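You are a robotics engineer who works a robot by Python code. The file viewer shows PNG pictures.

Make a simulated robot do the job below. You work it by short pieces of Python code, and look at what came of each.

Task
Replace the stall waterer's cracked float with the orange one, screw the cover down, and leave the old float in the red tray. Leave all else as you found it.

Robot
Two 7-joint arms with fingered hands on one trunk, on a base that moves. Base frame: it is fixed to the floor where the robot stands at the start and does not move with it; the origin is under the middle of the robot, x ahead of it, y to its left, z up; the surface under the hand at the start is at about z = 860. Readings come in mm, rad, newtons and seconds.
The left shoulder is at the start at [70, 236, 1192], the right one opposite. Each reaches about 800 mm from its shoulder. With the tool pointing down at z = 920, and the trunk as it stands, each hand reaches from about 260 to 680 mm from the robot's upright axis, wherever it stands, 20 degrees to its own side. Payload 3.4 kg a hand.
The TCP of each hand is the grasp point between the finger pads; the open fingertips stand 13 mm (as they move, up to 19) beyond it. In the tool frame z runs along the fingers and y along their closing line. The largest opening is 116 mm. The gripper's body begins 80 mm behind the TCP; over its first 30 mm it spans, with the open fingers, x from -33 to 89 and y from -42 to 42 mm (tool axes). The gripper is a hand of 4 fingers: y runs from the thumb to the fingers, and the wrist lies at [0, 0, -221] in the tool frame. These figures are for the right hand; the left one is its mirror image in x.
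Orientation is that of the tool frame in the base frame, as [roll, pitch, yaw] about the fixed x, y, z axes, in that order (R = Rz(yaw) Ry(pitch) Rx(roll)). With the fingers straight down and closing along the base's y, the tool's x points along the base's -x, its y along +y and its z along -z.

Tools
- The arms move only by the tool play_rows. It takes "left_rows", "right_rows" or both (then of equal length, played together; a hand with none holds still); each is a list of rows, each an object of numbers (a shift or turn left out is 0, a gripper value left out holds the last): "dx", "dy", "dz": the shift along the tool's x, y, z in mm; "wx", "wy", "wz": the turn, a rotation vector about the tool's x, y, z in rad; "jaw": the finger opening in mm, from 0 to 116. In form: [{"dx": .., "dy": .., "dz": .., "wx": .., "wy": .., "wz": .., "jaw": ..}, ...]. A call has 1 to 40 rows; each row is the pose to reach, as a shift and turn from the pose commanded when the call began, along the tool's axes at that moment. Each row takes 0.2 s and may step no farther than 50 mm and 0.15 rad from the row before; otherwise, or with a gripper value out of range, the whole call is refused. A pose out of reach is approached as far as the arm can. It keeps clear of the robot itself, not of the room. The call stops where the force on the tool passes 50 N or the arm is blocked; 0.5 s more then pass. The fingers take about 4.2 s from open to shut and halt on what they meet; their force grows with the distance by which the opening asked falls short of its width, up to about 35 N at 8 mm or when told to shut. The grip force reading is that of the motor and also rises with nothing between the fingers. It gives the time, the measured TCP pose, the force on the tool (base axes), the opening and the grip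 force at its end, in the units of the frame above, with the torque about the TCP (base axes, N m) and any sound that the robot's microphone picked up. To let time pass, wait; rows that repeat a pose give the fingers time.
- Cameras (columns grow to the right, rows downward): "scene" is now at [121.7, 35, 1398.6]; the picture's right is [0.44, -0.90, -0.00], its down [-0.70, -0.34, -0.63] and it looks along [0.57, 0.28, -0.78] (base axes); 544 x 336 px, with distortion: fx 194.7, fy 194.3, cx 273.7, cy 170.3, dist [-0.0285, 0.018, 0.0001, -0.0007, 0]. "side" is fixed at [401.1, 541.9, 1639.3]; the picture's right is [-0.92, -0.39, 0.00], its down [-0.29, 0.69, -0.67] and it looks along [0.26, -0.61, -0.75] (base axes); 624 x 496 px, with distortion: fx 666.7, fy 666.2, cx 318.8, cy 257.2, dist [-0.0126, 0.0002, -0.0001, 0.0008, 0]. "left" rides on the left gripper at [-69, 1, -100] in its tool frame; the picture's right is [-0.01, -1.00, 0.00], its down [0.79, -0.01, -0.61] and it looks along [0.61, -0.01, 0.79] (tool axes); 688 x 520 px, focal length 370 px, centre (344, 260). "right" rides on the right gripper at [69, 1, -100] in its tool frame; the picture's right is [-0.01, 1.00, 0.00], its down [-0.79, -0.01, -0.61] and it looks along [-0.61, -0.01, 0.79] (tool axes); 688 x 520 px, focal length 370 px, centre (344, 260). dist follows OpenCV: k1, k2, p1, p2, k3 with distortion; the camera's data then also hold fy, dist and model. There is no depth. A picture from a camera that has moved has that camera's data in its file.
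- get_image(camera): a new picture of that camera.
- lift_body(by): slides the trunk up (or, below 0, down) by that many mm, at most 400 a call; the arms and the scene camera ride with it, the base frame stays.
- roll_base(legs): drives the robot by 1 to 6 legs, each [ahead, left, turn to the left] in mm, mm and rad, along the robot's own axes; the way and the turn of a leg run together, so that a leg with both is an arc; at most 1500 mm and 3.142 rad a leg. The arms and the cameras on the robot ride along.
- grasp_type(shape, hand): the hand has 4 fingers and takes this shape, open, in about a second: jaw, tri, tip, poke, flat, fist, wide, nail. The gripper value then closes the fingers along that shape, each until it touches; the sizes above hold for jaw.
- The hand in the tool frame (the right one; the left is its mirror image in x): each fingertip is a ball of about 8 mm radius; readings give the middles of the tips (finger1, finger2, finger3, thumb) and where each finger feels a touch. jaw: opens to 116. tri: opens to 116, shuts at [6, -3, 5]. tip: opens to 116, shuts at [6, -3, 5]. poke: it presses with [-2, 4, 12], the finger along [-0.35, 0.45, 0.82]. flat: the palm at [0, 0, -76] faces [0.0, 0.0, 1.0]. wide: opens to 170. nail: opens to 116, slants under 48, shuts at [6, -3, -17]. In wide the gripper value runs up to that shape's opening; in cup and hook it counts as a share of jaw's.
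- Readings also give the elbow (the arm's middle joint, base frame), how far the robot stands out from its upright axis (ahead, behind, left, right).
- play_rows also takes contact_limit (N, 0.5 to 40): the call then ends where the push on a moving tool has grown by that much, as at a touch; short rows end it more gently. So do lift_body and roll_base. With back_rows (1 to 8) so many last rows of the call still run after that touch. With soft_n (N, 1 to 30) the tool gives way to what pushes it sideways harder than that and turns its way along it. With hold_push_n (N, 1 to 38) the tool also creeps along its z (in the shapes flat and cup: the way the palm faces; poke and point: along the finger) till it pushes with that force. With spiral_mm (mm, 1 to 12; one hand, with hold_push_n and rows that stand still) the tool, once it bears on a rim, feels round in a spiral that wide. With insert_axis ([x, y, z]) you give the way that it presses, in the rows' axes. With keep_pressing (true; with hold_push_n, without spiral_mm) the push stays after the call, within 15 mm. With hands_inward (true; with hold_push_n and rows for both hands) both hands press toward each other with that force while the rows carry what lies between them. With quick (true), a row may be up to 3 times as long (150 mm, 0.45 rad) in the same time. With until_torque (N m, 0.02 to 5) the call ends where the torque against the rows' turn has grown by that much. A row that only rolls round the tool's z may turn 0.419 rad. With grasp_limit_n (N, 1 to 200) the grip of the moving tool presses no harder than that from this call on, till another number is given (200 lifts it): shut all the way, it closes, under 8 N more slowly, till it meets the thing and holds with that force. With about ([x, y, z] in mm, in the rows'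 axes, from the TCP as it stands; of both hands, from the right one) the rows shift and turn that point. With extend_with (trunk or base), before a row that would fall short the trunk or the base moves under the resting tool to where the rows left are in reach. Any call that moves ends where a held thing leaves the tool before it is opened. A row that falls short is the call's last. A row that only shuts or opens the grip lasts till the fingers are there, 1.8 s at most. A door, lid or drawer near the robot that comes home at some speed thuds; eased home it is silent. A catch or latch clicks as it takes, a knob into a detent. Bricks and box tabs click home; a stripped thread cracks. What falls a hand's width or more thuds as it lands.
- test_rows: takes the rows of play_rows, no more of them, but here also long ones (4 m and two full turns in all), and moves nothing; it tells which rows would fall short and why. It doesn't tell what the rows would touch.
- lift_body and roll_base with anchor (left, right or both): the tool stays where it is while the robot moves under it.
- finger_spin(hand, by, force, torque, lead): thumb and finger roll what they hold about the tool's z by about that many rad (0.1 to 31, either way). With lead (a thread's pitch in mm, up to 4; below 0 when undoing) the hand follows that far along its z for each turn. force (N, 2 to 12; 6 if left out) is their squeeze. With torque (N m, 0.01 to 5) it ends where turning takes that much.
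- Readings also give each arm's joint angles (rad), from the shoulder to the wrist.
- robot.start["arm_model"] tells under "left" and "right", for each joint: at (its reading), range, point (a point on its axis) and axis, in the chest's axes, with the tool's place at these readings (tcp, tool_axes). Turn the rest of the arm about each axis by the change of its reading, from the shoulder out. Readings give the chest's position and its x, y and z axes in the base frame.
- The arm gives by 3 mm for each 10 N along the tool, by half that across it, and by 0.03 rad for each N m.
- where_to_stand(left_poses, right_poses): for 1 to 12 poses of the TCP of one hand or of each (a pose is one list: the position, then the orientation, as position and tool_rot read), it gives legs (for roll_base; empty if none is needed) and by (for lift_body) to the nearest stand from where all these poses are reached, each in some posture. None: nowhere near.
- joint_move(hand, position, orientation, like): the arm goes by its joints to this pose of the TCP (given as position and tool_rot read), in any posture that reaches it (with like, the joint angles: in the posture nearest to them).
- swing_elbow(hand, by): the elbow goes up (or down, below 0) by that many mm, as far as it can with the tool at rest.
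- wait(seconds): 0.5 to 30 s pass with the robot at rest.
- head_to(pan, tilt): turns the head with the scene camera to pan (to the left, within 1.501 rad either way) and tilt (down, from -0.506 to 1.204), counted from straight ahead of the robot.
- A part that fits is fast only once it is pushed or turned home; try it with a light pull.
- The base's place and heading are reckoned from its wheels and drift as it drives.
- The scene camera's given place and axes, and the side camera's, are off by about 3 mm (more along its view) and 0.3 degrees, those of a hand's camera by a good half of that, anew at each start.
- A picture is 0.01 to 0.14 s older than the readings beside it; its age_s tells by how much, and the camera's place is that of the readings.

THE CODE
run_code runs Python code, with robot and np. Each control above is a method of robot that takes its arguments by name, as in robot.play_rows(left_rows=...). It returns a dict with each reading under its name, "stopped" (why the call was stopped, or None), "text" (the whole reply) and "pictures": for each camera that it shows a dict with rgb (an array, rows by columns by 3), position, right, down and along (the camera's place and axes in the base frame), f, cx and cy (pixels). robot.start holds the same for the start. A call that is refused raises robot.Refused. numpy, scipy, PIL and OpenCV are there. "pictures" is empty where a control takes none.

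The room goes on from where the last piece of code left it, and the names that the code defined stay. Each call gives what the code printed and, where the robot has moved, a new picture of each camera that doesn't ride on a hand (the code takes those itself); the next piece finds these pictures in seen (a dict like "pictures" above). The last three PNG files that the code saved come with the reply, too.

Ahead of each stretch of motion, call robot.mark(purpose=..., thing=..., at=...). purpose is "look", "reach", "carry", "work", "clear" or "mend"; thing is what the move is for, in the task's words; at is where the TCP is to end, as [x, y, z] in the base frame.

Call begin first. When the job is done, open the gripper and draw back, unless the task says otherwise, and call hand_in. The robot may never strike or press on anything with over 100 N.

Request:
begin()

```text
The code runs in /workdir/runs/start0.
t: 0.0
left_position: [366.4, 310.4, 1071.7]
left_tool_rot: [3.141, -0.002, -3.141]
left_wrist_force: [0.0, -0.2, 1.0]
left_wrist_torque: [0.0, 0.0, -0.02]
left_opening: 115.8
left_grip_force: 0.0
left_shape: jaw
left_fingertips: [[-19.2, 65.0, 5.0], [18.8, 66.0, 5.7], [18.3, -65.9, 5.3], [-18.7, -66.4, 5.0]]
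left_joint angles: [-0.11, 2.025, 0.305, 2.176, -1.101, 1.457, -0.895]
left_elbow: [111.8, 476.4, 1314.1]
right_position: [407.4, -42.9, 1108.9]
right_tool_rot: [-3.14, -0.001, 3.141]
right_wrist_force: [0.4, 0.2, -0.1]
right_wrist_torque: [-0.02, 0.02, -0.01]
right_opening: 115.9
right_grip_force: 0.1
right_shape: jaw
right_fingertips: [[18.3, 65.2, 4.5], [-18.7, 66.7, 5.5], [-19.2, -66.1, 4.0], [18.4, -66.4, 5.4]]
right_joint angles: [1.555, 0.37, -1.119, 1.768, 1.649, -2.011, -0.159]
right_elbow: [334.0, -310.7, 1199.9]
trunk travel left (down, up): [-699.0, 241.0]
robot x, y, heading: [-1.7, 0.4, 0.003]
stands out: [462.0, 263.0, 556.0, 377.0]
chest position: [3.3, 1.2, 1192.8]
chest axes: [[1.0, 0.0, -0.0024], [0.0, 1.0, -0.001], [0.0024, 0.001, 1.0]]
head pan, tilt: [0.456, 0.887]
at 0 s; pictures: scene, side
```

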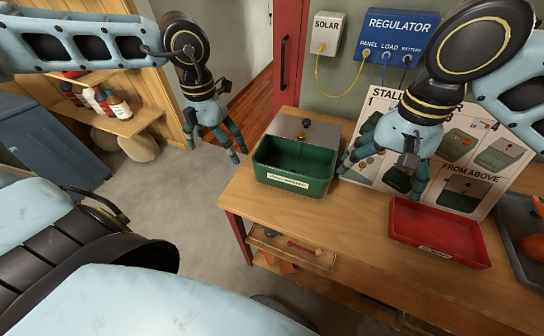

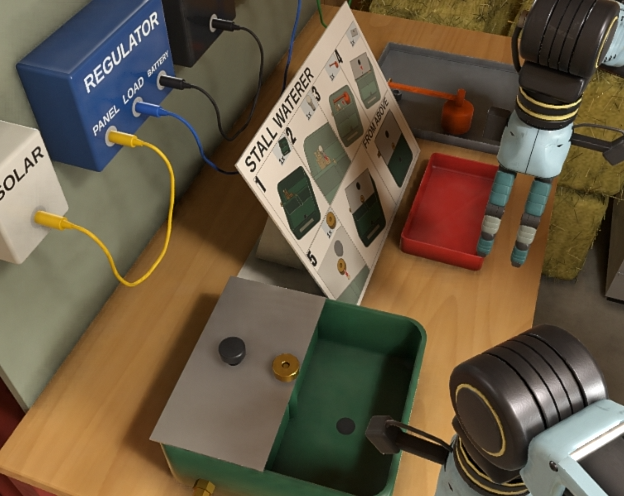

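```python
from PIL import Image
import cv2, json
def save(p,name,scale=1,crop=None):
    im=Image.fromarray(p['rgb'])
    if crop: im=im.crop(crop)
    if scale!=1: im=im.resize((int(im.width*scale),int(im.height*scale)),Image.LANCZOS)
    im.save(name)
print(robot.start.keys())
P={}
for c in ['scene','side','left','right']:
    r=robot.get_image(camera=c)
    P[c]=r['pictures'][c]
    print(c,{k:v for k,v in P[c].items() if k!='rgb'})
save(P['left'],'l.png',1.5);save(P['right'],'r.png',1.5);save(P['side'],'s.png',2.5)
print(robot.start['arm_model'])
```

```text
dict_keys(['stopped', 'text', 't', 'left_position', 'left_tool_rot', 'left_wrist_force', 'left_wrist_torque', 'left_opening', 'left_grip_force', 'left_shape', 'left_fingertips', 'left_joint angles', 'left_elbow', 'right_position', 'right_tool_rot', 'right_wrist_force', 'right_wrist_torque', 'right_opening', 'right_grip_force', 'right_shape', 'right_fingertips', 'right_joint angles', 'right_elbow', 'trunk travel left (down, up)', 'robot x, y, heading', 'stands out', 'chest position', 'chest axes', 'head pan, tilt', 'pictures', 'arm_model'])
scene {'position': array([ 121.7,   35. , 1398.6]), 'right': array([ 4.401e-01, -8.980e-01, -1.000e-04]), 'down': array([-0.6972, -0.3416, -0.6303]), 'along': array([ 0.566 ,  0.2775, -0.7763]), 'f': 194.7, 'cx': 273.7, 'cy': 170.3, 'fy': 194.3, 'dist': array([-0.0285,  0.018 ,  0.0001, -0.0007,  0.    ]), 'model': 'radial', 'age_s': 0.045}
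side {'position': array([ 401.1,  541.9, 1639.3]), 'right': array([-0.9198, -0.3924,  0.    ]), 'down': array([-0.2927,  0.6861, -0.6661]), 'along': array([ 0.2614, -0.6127, -0.7459]), 'f': 666.7, 'cx': 318.8, 'cy': 257.2, 'fy': 666.2, 'dist': array([-0.0126,  0.0002, -0.0001,  0.0008,  0.    ]), 'model': 'radial', 'age_s': 0.023}
left {'position': array([ 434.4,  311.1, 1173.7]), 'right': array([ 9.500e-03, -9.999e-01,  5.000e-04]), 'down': array([-0.7947, -0.0073,  0.607 ]), 'along': array([-0.6069, -0.0061, -0.7947]), 'f': 370.3, 'cx': 344.0, 'cy': 260.0, 'age_s': 0.038}
right {'position': array([ 340.3,  -43.8, 1209.7]), 'right': array([ 0.0089,  1.    , -0.    ]), 'down': array([ 0.7964, -0.0071,  0.6048]), 'along': array([ 0.6048, -0.0055, -0.7964]), 'f': 370.3, 'cx': 344.0, 'cy': 260.0, 'age_s': 0.052}
{'left': {'at': [-0.11013, 2.02423, 0.30613, 2.17643, -1.1006, 1.45665, -0.89518], 'range': [[-1.15192, 2.96706], [-0.40143, 2.56563], [-2.56563, 2.56563], [0.03491, 2.51327], [-2.86234, 2.86234], [-2.00713, 2.00713], [-3.00197, 3.00197]], 'point': [[67.2, 168.0, 0.4], [67.2, 234.9, 0.5], [71.1, 308.6, 36.3], [108.1, 476.9, 124.6], [200.6, 435.6, 126.8], [360.8, 307.7, 103.8], [361.1, 307.7, 48.8]], 'axis': [[0.0, -1.0, -0.001], [0.9942, 0.0001, -0.1076], [-0.0471, -0.8985, -0.4364], [0.2074, 0.4185, -0.8842], [-0.7765, 0.6202, 0.1114], [0.6244, 0.7811, 0.0037], [-0.0043, -0.0013, 1.0]], 'slides': [False, False, False, False, False, False, False], 'tcp': [361.8, 307.9, -117.6], 'tool_axes': [[-1.0, -0.0013, -0.0043], [-0.0013, 1.0, 0.0013], [0.0043, 0.0013, -1.0]]}, 'right': {'at': [1.55596, 0.36984, -1.11876, 1.76732, 1.64846, -2.01079, -0.15952], 'range': [[-1.15192, 2.96706], [-0.40143, 2.56563], [-2.56563, 2.56563], [0.03491, 2.51327], [-2.86234, 2.86234], [-2.00713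, 2.00713], [-3.00197, 3.00197]], 'point': [[67.2, -170.4, 0.1], [67.2, -237.3, 0.0], [143.7, -267.0, -1.0], [331.7, -312.1, 9.2], [373.5, -230.9, 52.8], [402.9, -46.6, 141.0], [403.1, -46.6, 86.0]], 'axis': [[0.0, -1.0, -0.001], [-0.0125, 0.001, -0.9999], [0.9323, -0.3615, -0.012], [-0.1466, -0.4081, 0.9011], [0.1423, 0.8928, 0.4275], [0.9873, -0.1586, 0.0027], [0.0029, 0.0012, -1.0]], 'slides': [False, False, False, False, False, False, False], 'tcp': [403.5, -46.4, -80.4], 'tool_axes': [[-1.0, -0.0002, -0.0029], [-0.0002, 1.0, 0.0012], [0.0029, 0.0012, -1.0]]}}
at 0 s; pictures: l.png, r.png, s.png
```

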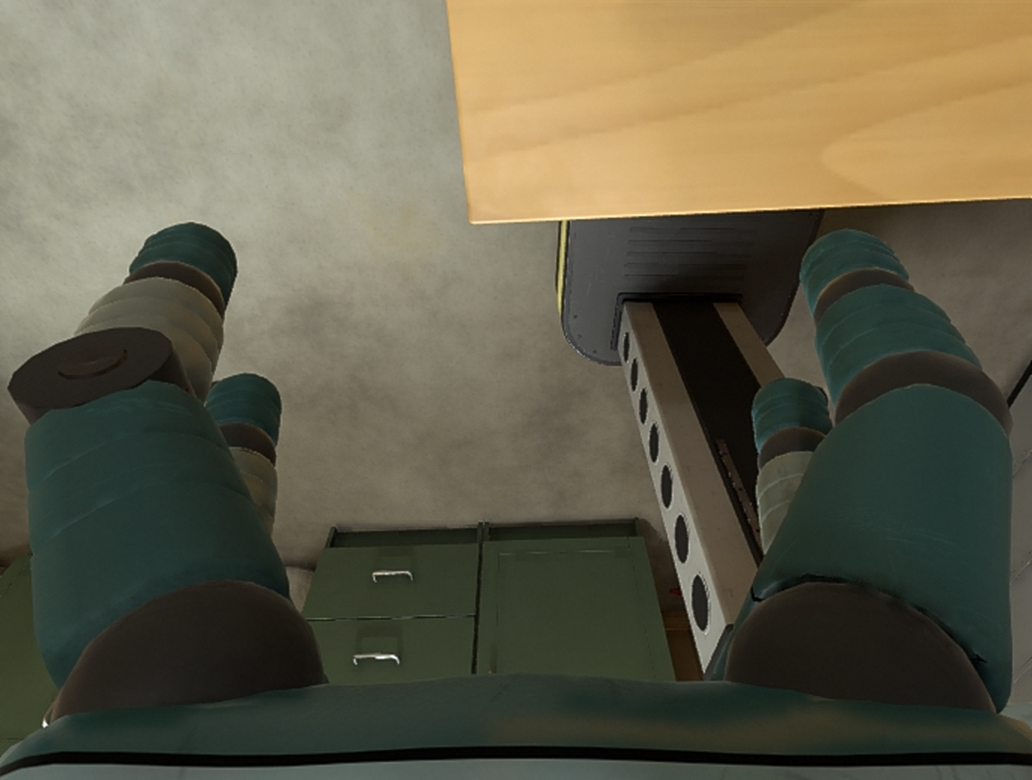

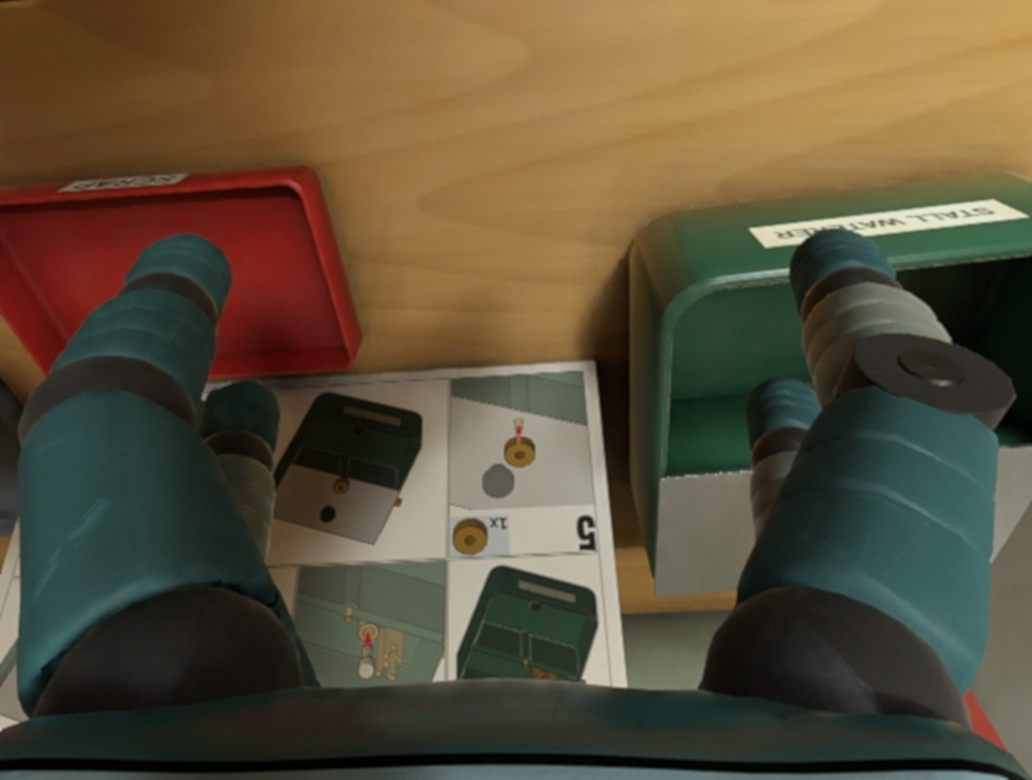

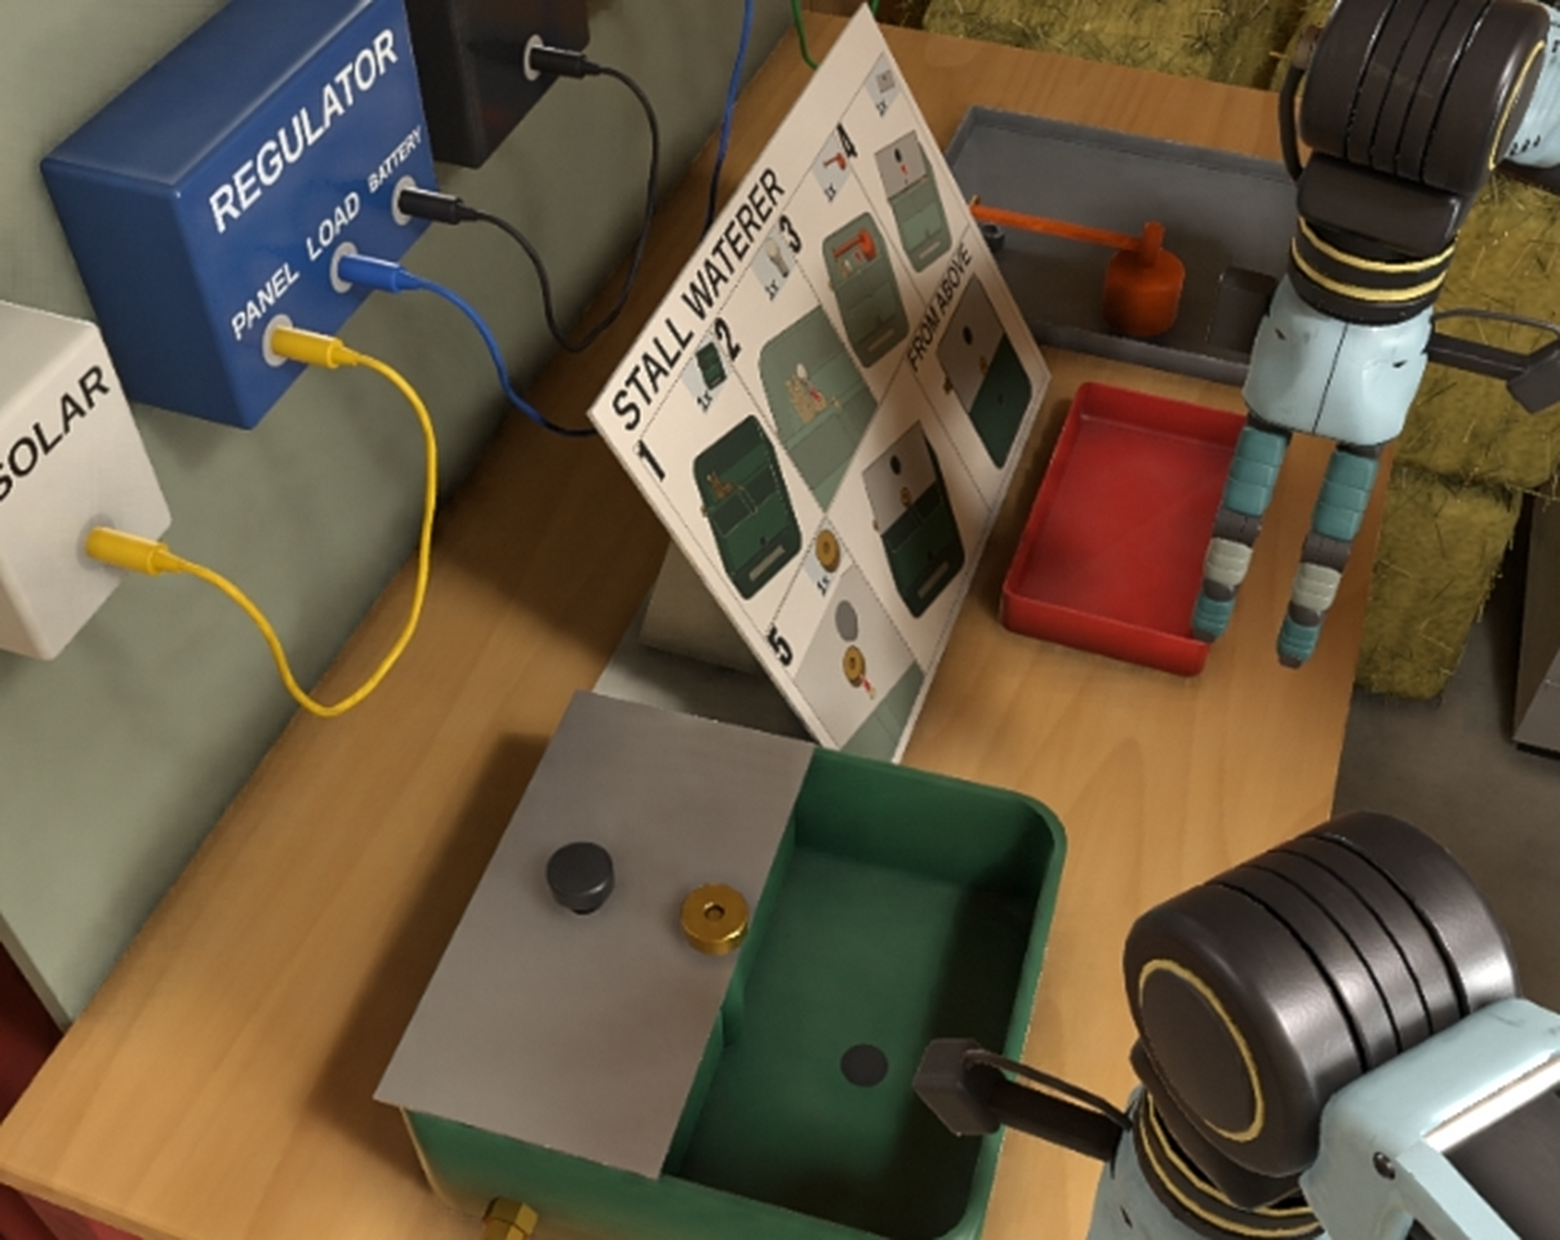

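```python
def avg(cam,n=6):
    ims=[];p=None
    for i in range(n):
        p=robot.get_image(camera=cam)['pictures'][cam]; ims.append(p['rgb'].astype(float))
    q=dict(p); q['rgb']=np.clip(np.mean(ims,0)+.5,0,255).astype(np.uint8); return q
A={c:avg(c) for c in ['scene','side','right']}
src=np.float32([[590,412],[866,3],[1050,378],[880,810]])/2.5
dst=np.float32([[0,0],[1400,0],[1400,1100],[0,1100]])
H=cv2.getPerspectiveTransform(src,dst)
Image.fromarray(cv2.warpPerspective(A['side']['rgb'],H,(1400,1100),flags=cv2.INTER_LANCZOS4)).save('card.png')
save(A['scene'],'sc.png',3)
im=Image.fromarray(A['right']['rgb']).crop((150,220,450,470)).rotate(180).resize((1200,1000),Image.LANCZOS); im.save('r.png')
```

```text
at 0 s; pictures: card.png, sc.png, r.png
```

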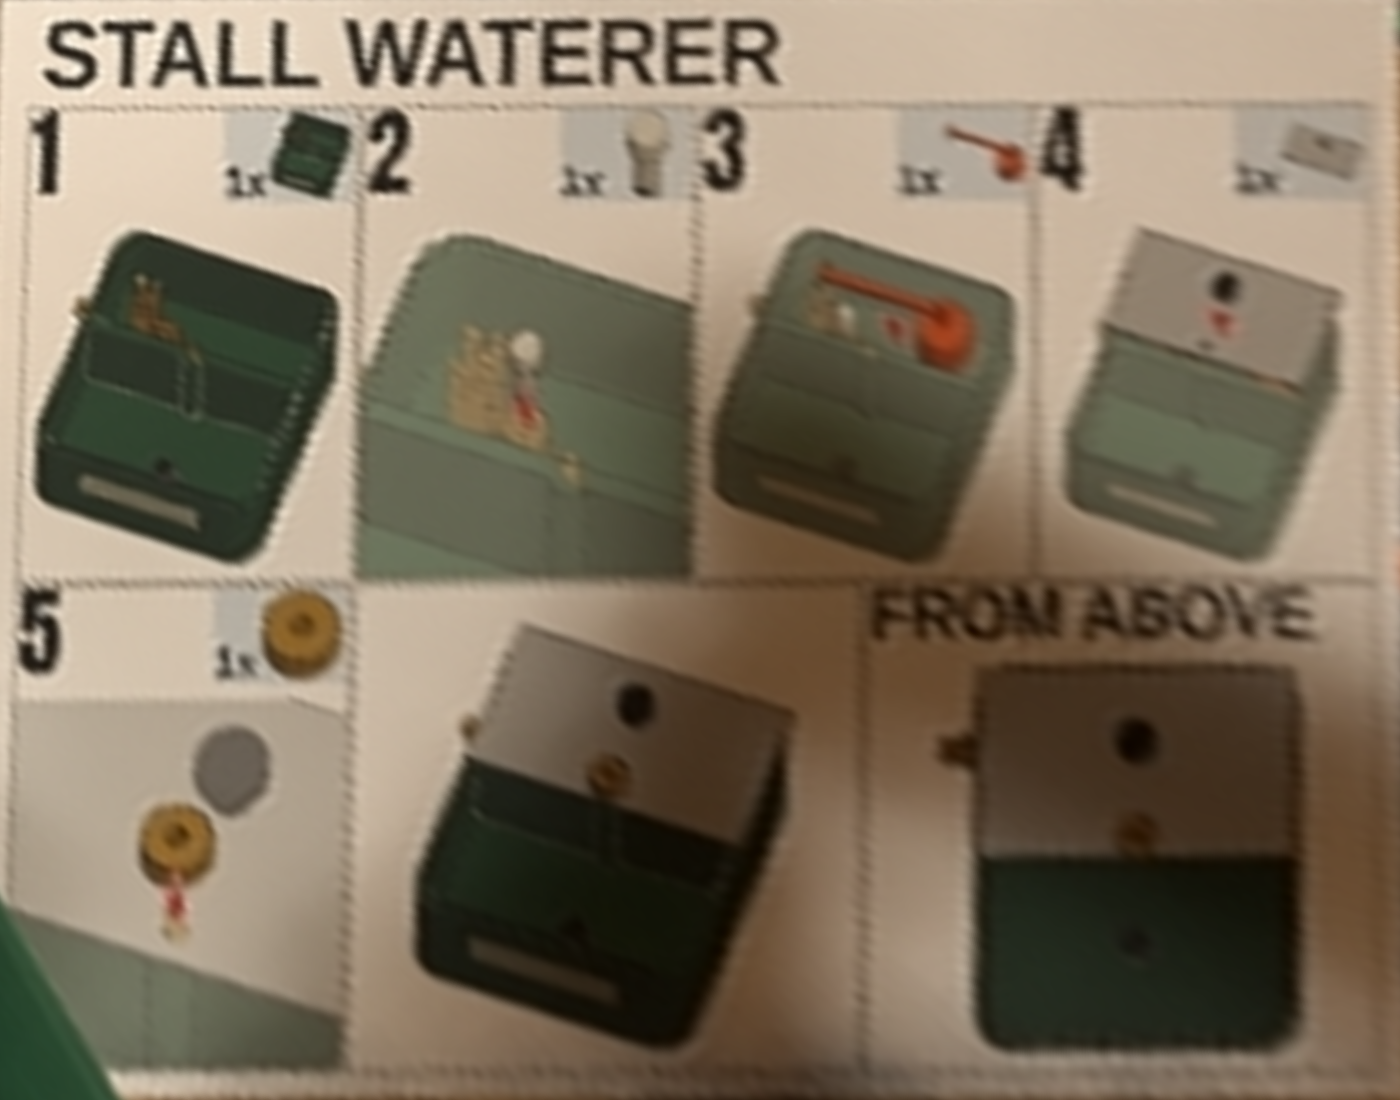

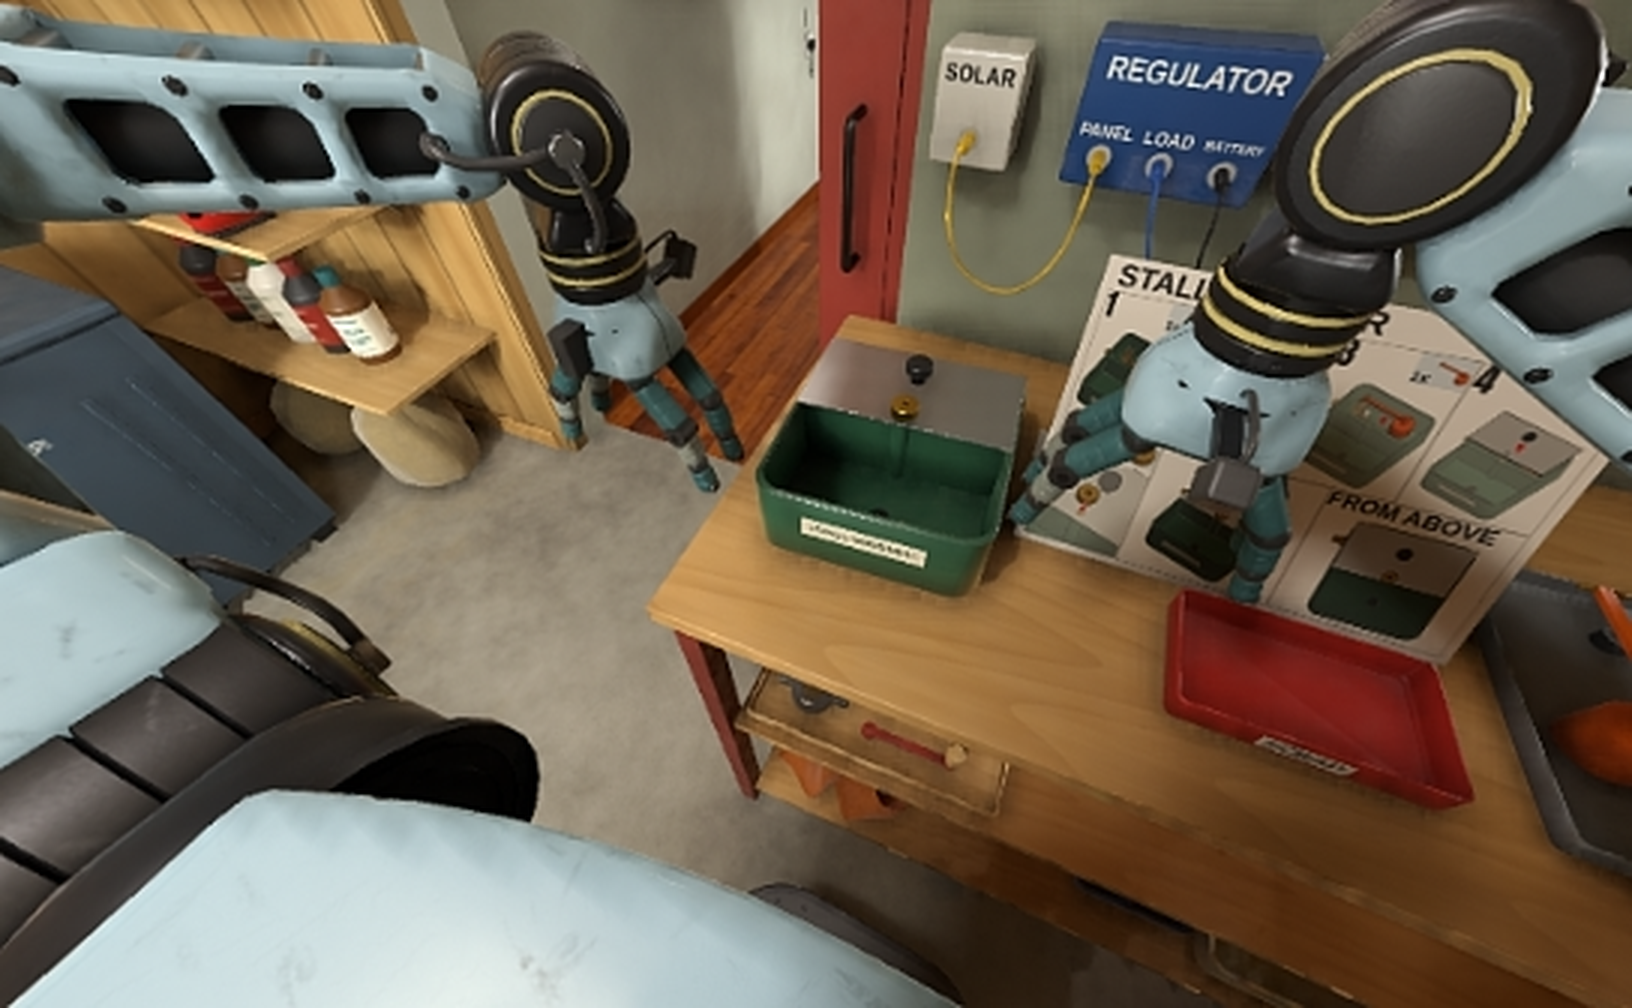

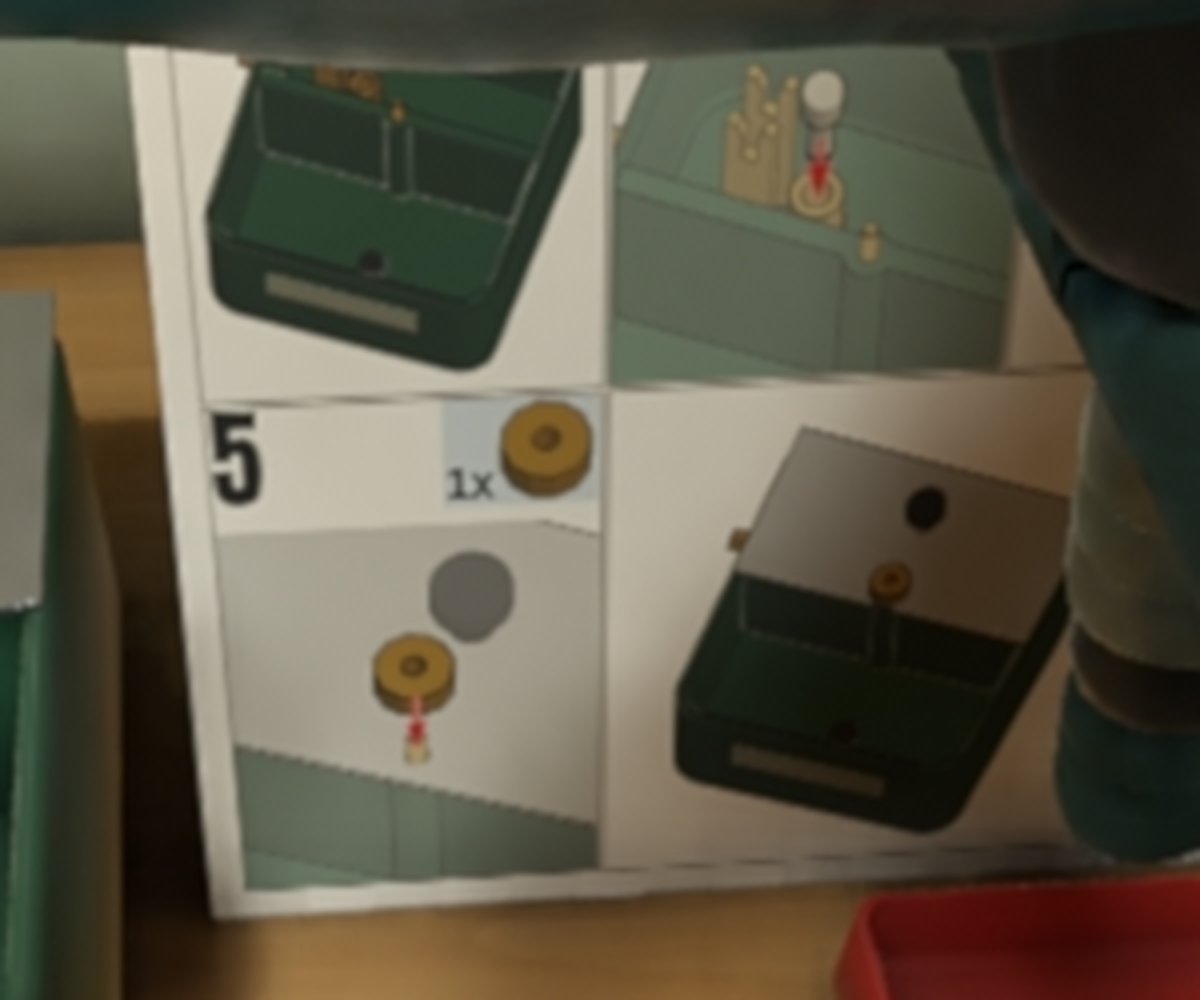

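```python
from scipy.spatial.transform import Rotation as Rot
np.set_printoptions(precision=3,suppress=True,linewidth=160)
def K(p): return np.array([[p['f'],0,p['cx']],[0,p.get('fy',p['f']),p['cy']],[0,0,1.]])
def D(p): return np.array(p.get('dist',np.zeros(5)),float)
def CR(p):
    M=np.array([p['right'],p['down'],p['along']]).T
    u,s,v=np.linalg.svd(M); return u@v
def ray(p,uv):
    n=cv2.undistortPoints(np.array([[uv]],float),K(p),D(p))[0,0]
    d=CR(p)@np.array([n[0],n[1],1.]); return np.array(p['position'],float),d/np.linalg.norm(d)
def onz(p,uv,z):
    o,d=ray(p,uv); return o+d*(z-o[2])/d[2]
def proj(p,X):
    X=np.atleast_2d(np.array(X,float)); c=(X-np.array(p['position']))@CR(p)
    return cv2.projectPoints(c,np.zeros(3),np.zeros(3),K(p),D(p))[0][:,0]
def tri(*obs):
    M=np.zeros((3,3));b=np.zeros(3);R=[ray(p,uv) for p,uv in obs]
    for o,d in R:
        Q=np.eye(3)-np.outer(d,d);M+=Q;b+=Q@o
    X=np.linalg.solve(M,b)
    return X,[round(float(np.linalg.norm(np.cross(X-o,d))),2) for o,d in R]
from PIL import ImageDraw
def zoom(p,name,box,s,grid=10,pts=None,gain=1.0,gamma=1.0):
    a=p['rgb'].astype(float)/255
    a=np.clip((a*gain)**gamma,0,1)
    im=Image.fromarray((a*255).astype(np.uint8)).crop(box); im=im.resize((im.width*s,im.height*s),Image.BICUBIC)
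    d=ImageDraw.Draw(im)
    if grid:
        for u in range((box[0]+grid-1)//grid*grid,box[2],grid):
            x=(u-box[0]+.5)*s; d.line([x,0,x,8],fill='cyan'); d.text((x+2,8),str(u),fill='cyan')
            for v in range((box[1]+grid-1)//grid*grid,box[3],grid):
                y=(v-box[1]+.5)*s; d.ellipse([x-1,y-1,x+1,y+1],fill='cyan')
        for v in range((box[1]+grid-1)//grid*grid,box[3],grid):
            y=(v-box[1]+.5)*s; d.line([0,y,8,y],fill='cyan'); d.text((10,y-5),str(v),fill='cyan')
    if pts is not None:
        for u,v in pts:
            x=(u-box[0]+.5)*s;y=(v-box[1]+.5)*s; d.ellipse([x-2,y-2,x+2,y+2],fill='magenta')
    im.save(name)
zoom(A['side'],'a.png',(140,260,440,496),5,20)
zoom(A['scene'],'b.png',(240,100,360,210),10,10)
zoom(A['side'],'c.png',(370,30,530,170),8,10,gamma=.7)
```

```text
at 0 s; pictures: a.png, b.png, c.png
```

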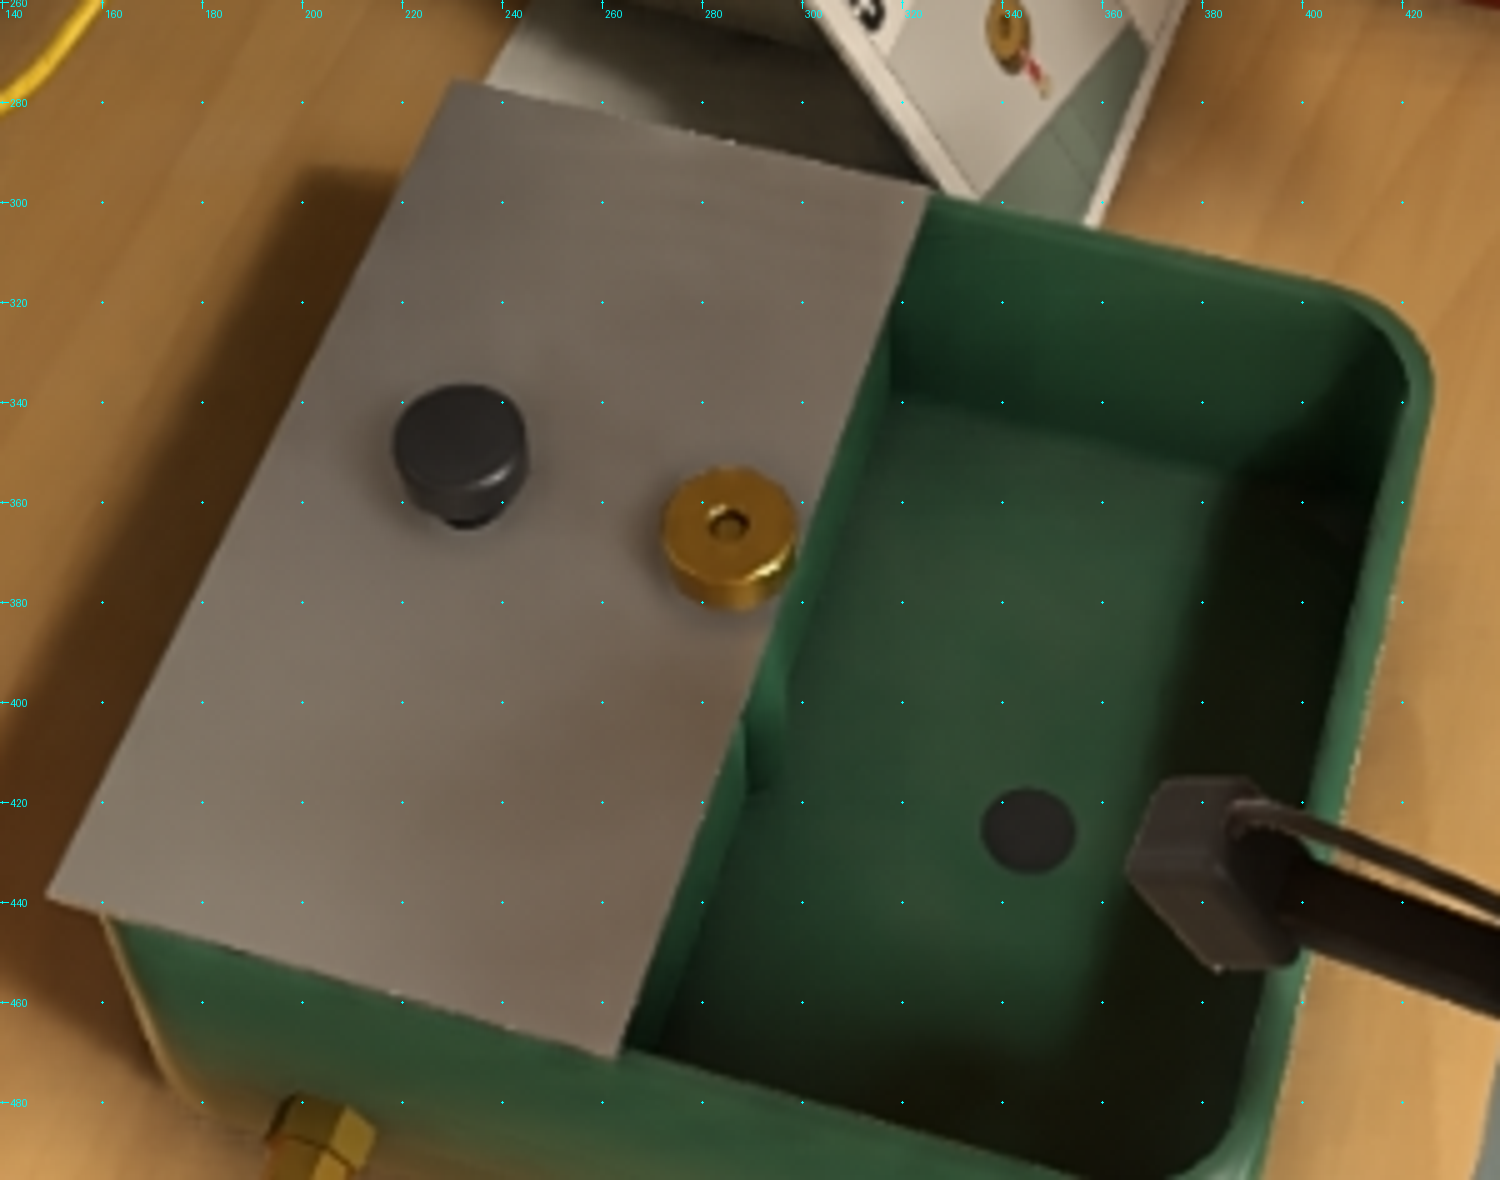

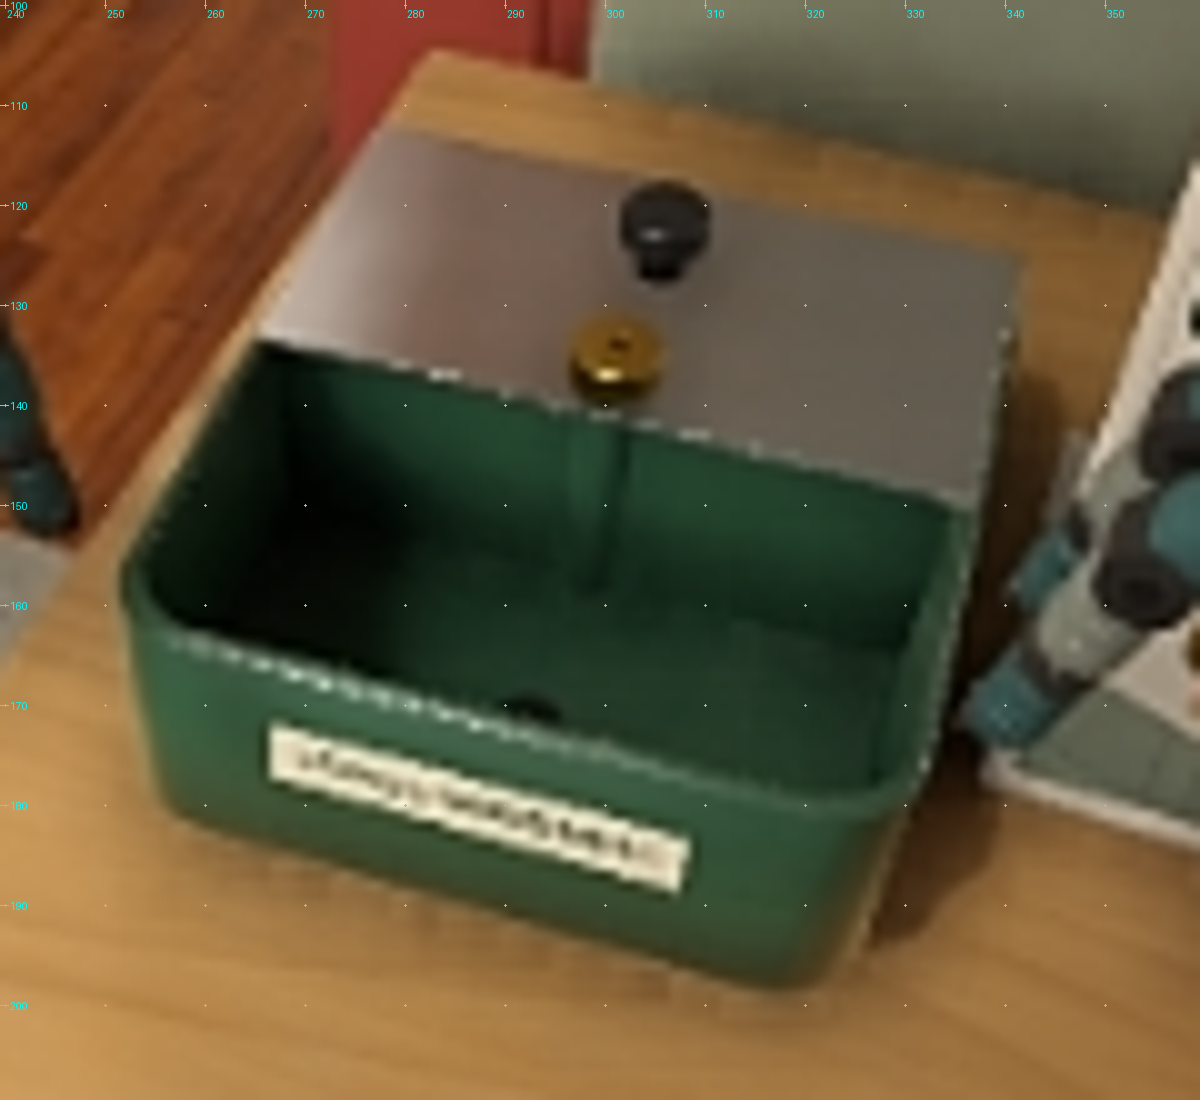

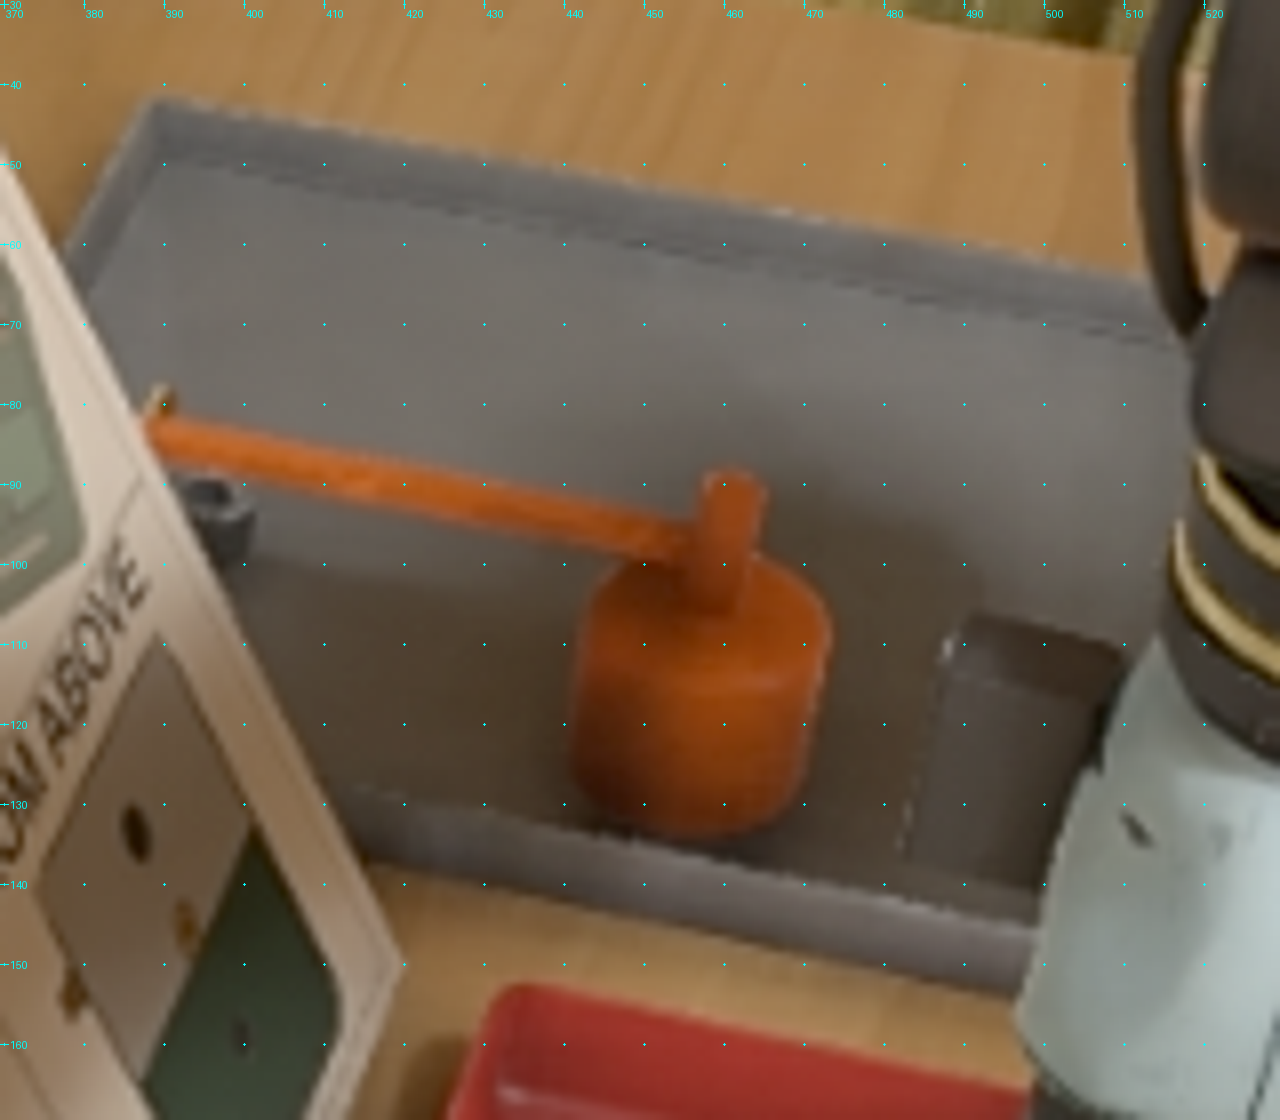

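```python
S,C,Rr=A['side'],A['scene'],A['right']
pts={'nut':((285.3,364.3),(301.2,134.2)),'knob':((231.5,347),(306,120.6)),
'cBR':((230,275.2),(341.8,125.5)),'cFR':((326,297),(337,150.2)),'cFL':((262.6,471),(265,133.2)),'cBL':((148.8,438),(278.3,112))}
for k,(a,b) in pts.items(): print(k,tri((S,a),(C,b)))
print('right cam', tri((S,(230,275.2)),(Rr,(656/1.5,594/1.5))),tri((S,(326,297)),(Rr,(661/1.5,477/1.5))))
for n,uv in {'tableFL':(650/3,608/3),'tableBL':(283,104.5),'card FL':(338,176.5),'cardFR':(1445/3,665/3)}.items(): print(n,onz(C,uv,860))
print('tblBL',tri((C,(283,104.5)),(S,(-2,466))))
print('tblFL',tri((C,(650/3,608/3)),(P['left'],(470/1.5,222/1.5))))
print('card TL',tri((C,(1110/3,255/3)),(S,(590/2.5,412/2.5))))
print('red BL',tri((C,(1180/3,592/3)),(S,(1005/2.5,590/2.5))))
print('red BR',tri((C,(1432/3,665/3)),(S,(1085/2.5,385/2.5))))
for uv in [(1168/3,695/3),(1472/3,800/3)]: print('red',onz(C,uv,890))
print('float',onz(S,(456,124),863),onz(C,(1600/3,750/3),885))
for uv in [(1335/2.5,810/2.5),(1385/2.5,450/2.5)]: print('edge',onz(S,uv,860))
for uv in [(70/2.5,1020/2.5),(430/2.5,520/2.5)]: print('wall',onz(S,uv,860))
print('reg',tri((C,(1108/3,38/3)),(S,(175/2.5,190/2.5))),tri((C,(1098/3,158/3)),(S,(278/2.5,342/2.5))))
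```

```text
nut (array([601.681, 170.199, 981.69 ]), [0.38, 0.38])
knob (array([666.738, 178.198, 989.721]), [0.66, 0.66])
cBR (array([733.546,  62.776, 962.442]), [0.93, 0.93])
cFR (array([602.009,  46.758, 962.762]), [0.75, 0.75])
cFL (array([573.469, 289.235, 962.949]), [0.33, 0.33])
cBL (array([706.888, 302.923, 961.017]), [0.86, 0.86])
right cam (array([733.966,  61.823, 960.083]), [1.72, 1.72]) (array([601.768,  46.007, 960.914]), [1.57, 1.57])
tableFL [317.411 330.749 860.   ]
tableBL [911.103 370.729 860.   ]
card FL [587.932  13.975 860.   ]
cardFR [ 609.147 -411.168  860.   ]
tblBL (array([904.677, 371.066, 861.027]), [3.58, 3.58])
tblFL (array([317.235, 334.49 , 857.567]), [2.51, 2.51])
card TL (array([ 728.583,   23.46 , 1124.098]), [0.92, 0.92])
red BL (array([ 560.016, -159.947,  891.083]), [3.21, 3.21])
red BR (array([ 572.958, -372.222,  893.431]), [0.67, 0.67])
red [ 437.92  -157.796  890.   ]
red [ 453.747 -383.876  890.   ]
float [ 566.57  -510.743  863.   ] [ 551.852 -486.58   885.   ]
edge [ 338.685 -101.052  860.   ]
edge [ 366.796 -426.424  860.   ]
wall [920.294 294.478 860.   ]
wall [ 944.528 -103.415  860.   ]
reg (array([ 868.657,   96.511, 1255.472]), [0.8, 0.8]) (array([ 863.831,   69.254, 1158.158]), [0.12, 0.12])
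at 0 s; pictures: none, as the robot has not moved
```

```python
robot.mark(purpose='look',thing='orange float and red tray',at=[407,-43,1109])
r=robot.head_to(pan=-0.25,tilt=0.887)
print(r['text'])
C2=avg('scene'); save(C2,'sc.png',3)
dn=[np.pi,0,np.pi]
print(robot.where_to_stand(left_poses=[[602,170,980]+dn,[667,178,985]+dn,[667,178,1050]+dn,[385,250,872]+dn])['text'])
for z in (200,300,400):
    print(z,[onz(C,(u/3,v/3),z) for u,v in [(750,895),(800,885),(900,935),(960,1000)]])
    print(z,[onz(P['left'],(u/1.5,v/1.5),z) for u,v in [(560,222),(570,330),(610,362),(780,335),(822,215)]])
```

```text
t: 1.5
left_position: [366.0, 310.5, 1072.0]
left_tool_rot: [-3.14, -0.004, -3.141]
left_wrist_force: [0.0, 0.3, -0.3]
left_wrist_torque: [0.02, 0.01, -0.02]
left_opening: 115.8
left_grip_force: 0.1
left_shape: jaw
left_fingertips: [[-19.2, 65.0, 5.0], [18.8, 66.0, 5.7], [18.3, -65.9, 5.3], [-18.7, -66.4, 5.0]]
left_joint angles: [-0.108, 2.023, 0.305, 2.176, -1.1, 1.459, -0.895]
left_elbow: [111.8, 476.4, 1314.1]
right_position: [407.5, -42.9, 1109.0]
right_tool_rot: [-3.138, -0.003, 3.141]
right_wrist_force: [0.3, 0.5, 0.6]
right_wrist_torque: [0.01, -0.03, 0.0]
right_opening: 115.9
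right_grip_force: 0.0
right_shape: jaw
right_fingertips: [[18.3, 65.2, 4.5], [-18.7, 66.7, 5.5], [-19.2, -66.1, 4.0], [18.4, -66.4, 5.4]]
right_joint angles: [1.557, 0.368, -1.119, 1.765, 1.649, -2.012, -0.161]
right_elbow: [332.5, -309.0, 1202.4]
trunk travel left (down, up): [-699.0, 241.0]
robot x, y, heading: [-1.7, 0.4, 0.003]
stands out: [462.0, 263.0, 557.0, 377.0]
chest position: [3.3, 1.2, 1192.8]
chest axes: [[1.0, 0.0, -0.0024], [0.0, 1.0, -0.001], [0.0024, 0.001, 1.0]]
head pan, tilt: [-0.25, 0.887]
legs: [[75.0, -75.0, 0.0], [0.0, 0.0, -0.262]]
by: 0.0
200 [array([170.381, 195.8  , 200.   ]), array([221.667, 124.877, 200.   ]), array([231.648, -58.352, 200.   ]), array([ 195.182, -174.259,  200.   ])]
200 [array([ 70.282, 228.345, 200.   ]), array([-154.378,  195.013,  200.   ]), array([-232.561,  104.63 ,  200.   ]), array([-162.318, -236.565,  200.   ]), array([  87.348, -236.865,  200.   ])]
300 [array([166.32 , 182.384, 300.   ]), array([213.326, 117.378, 300.   ]), array([222.475, -50.564, 300.   ]), array([ 189.051, -156.8  ,  300.   ])]
300 [array([107.677, 236.844, 300.   ]), array([-93.909, 206.935, 300.   ]), array([-164.063,  125.835,  300.   ]), array([-101.035, -180.319,  300.   ]), array([ 122.991, -180.589,  300.   ])]
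400 [array([162.258, 168.969, 400.   ]), array([204.986, 109.88 , 400.   ]), array([213.302, -42.775, 400.   ]), array([ 182.92 , -139.342,  400.   ])]
400 [array([145.073, 245.343, 400.   ]), array([-33.441, 218.858, 400.   ]), array([-95.566, 147.04 , 400.   ]), array([ -39.751, -124.074,  400.   ]), array([ 158.634, -124.312,  400.   ])]
at 1 s; pictures: scene, side, sc.png
```

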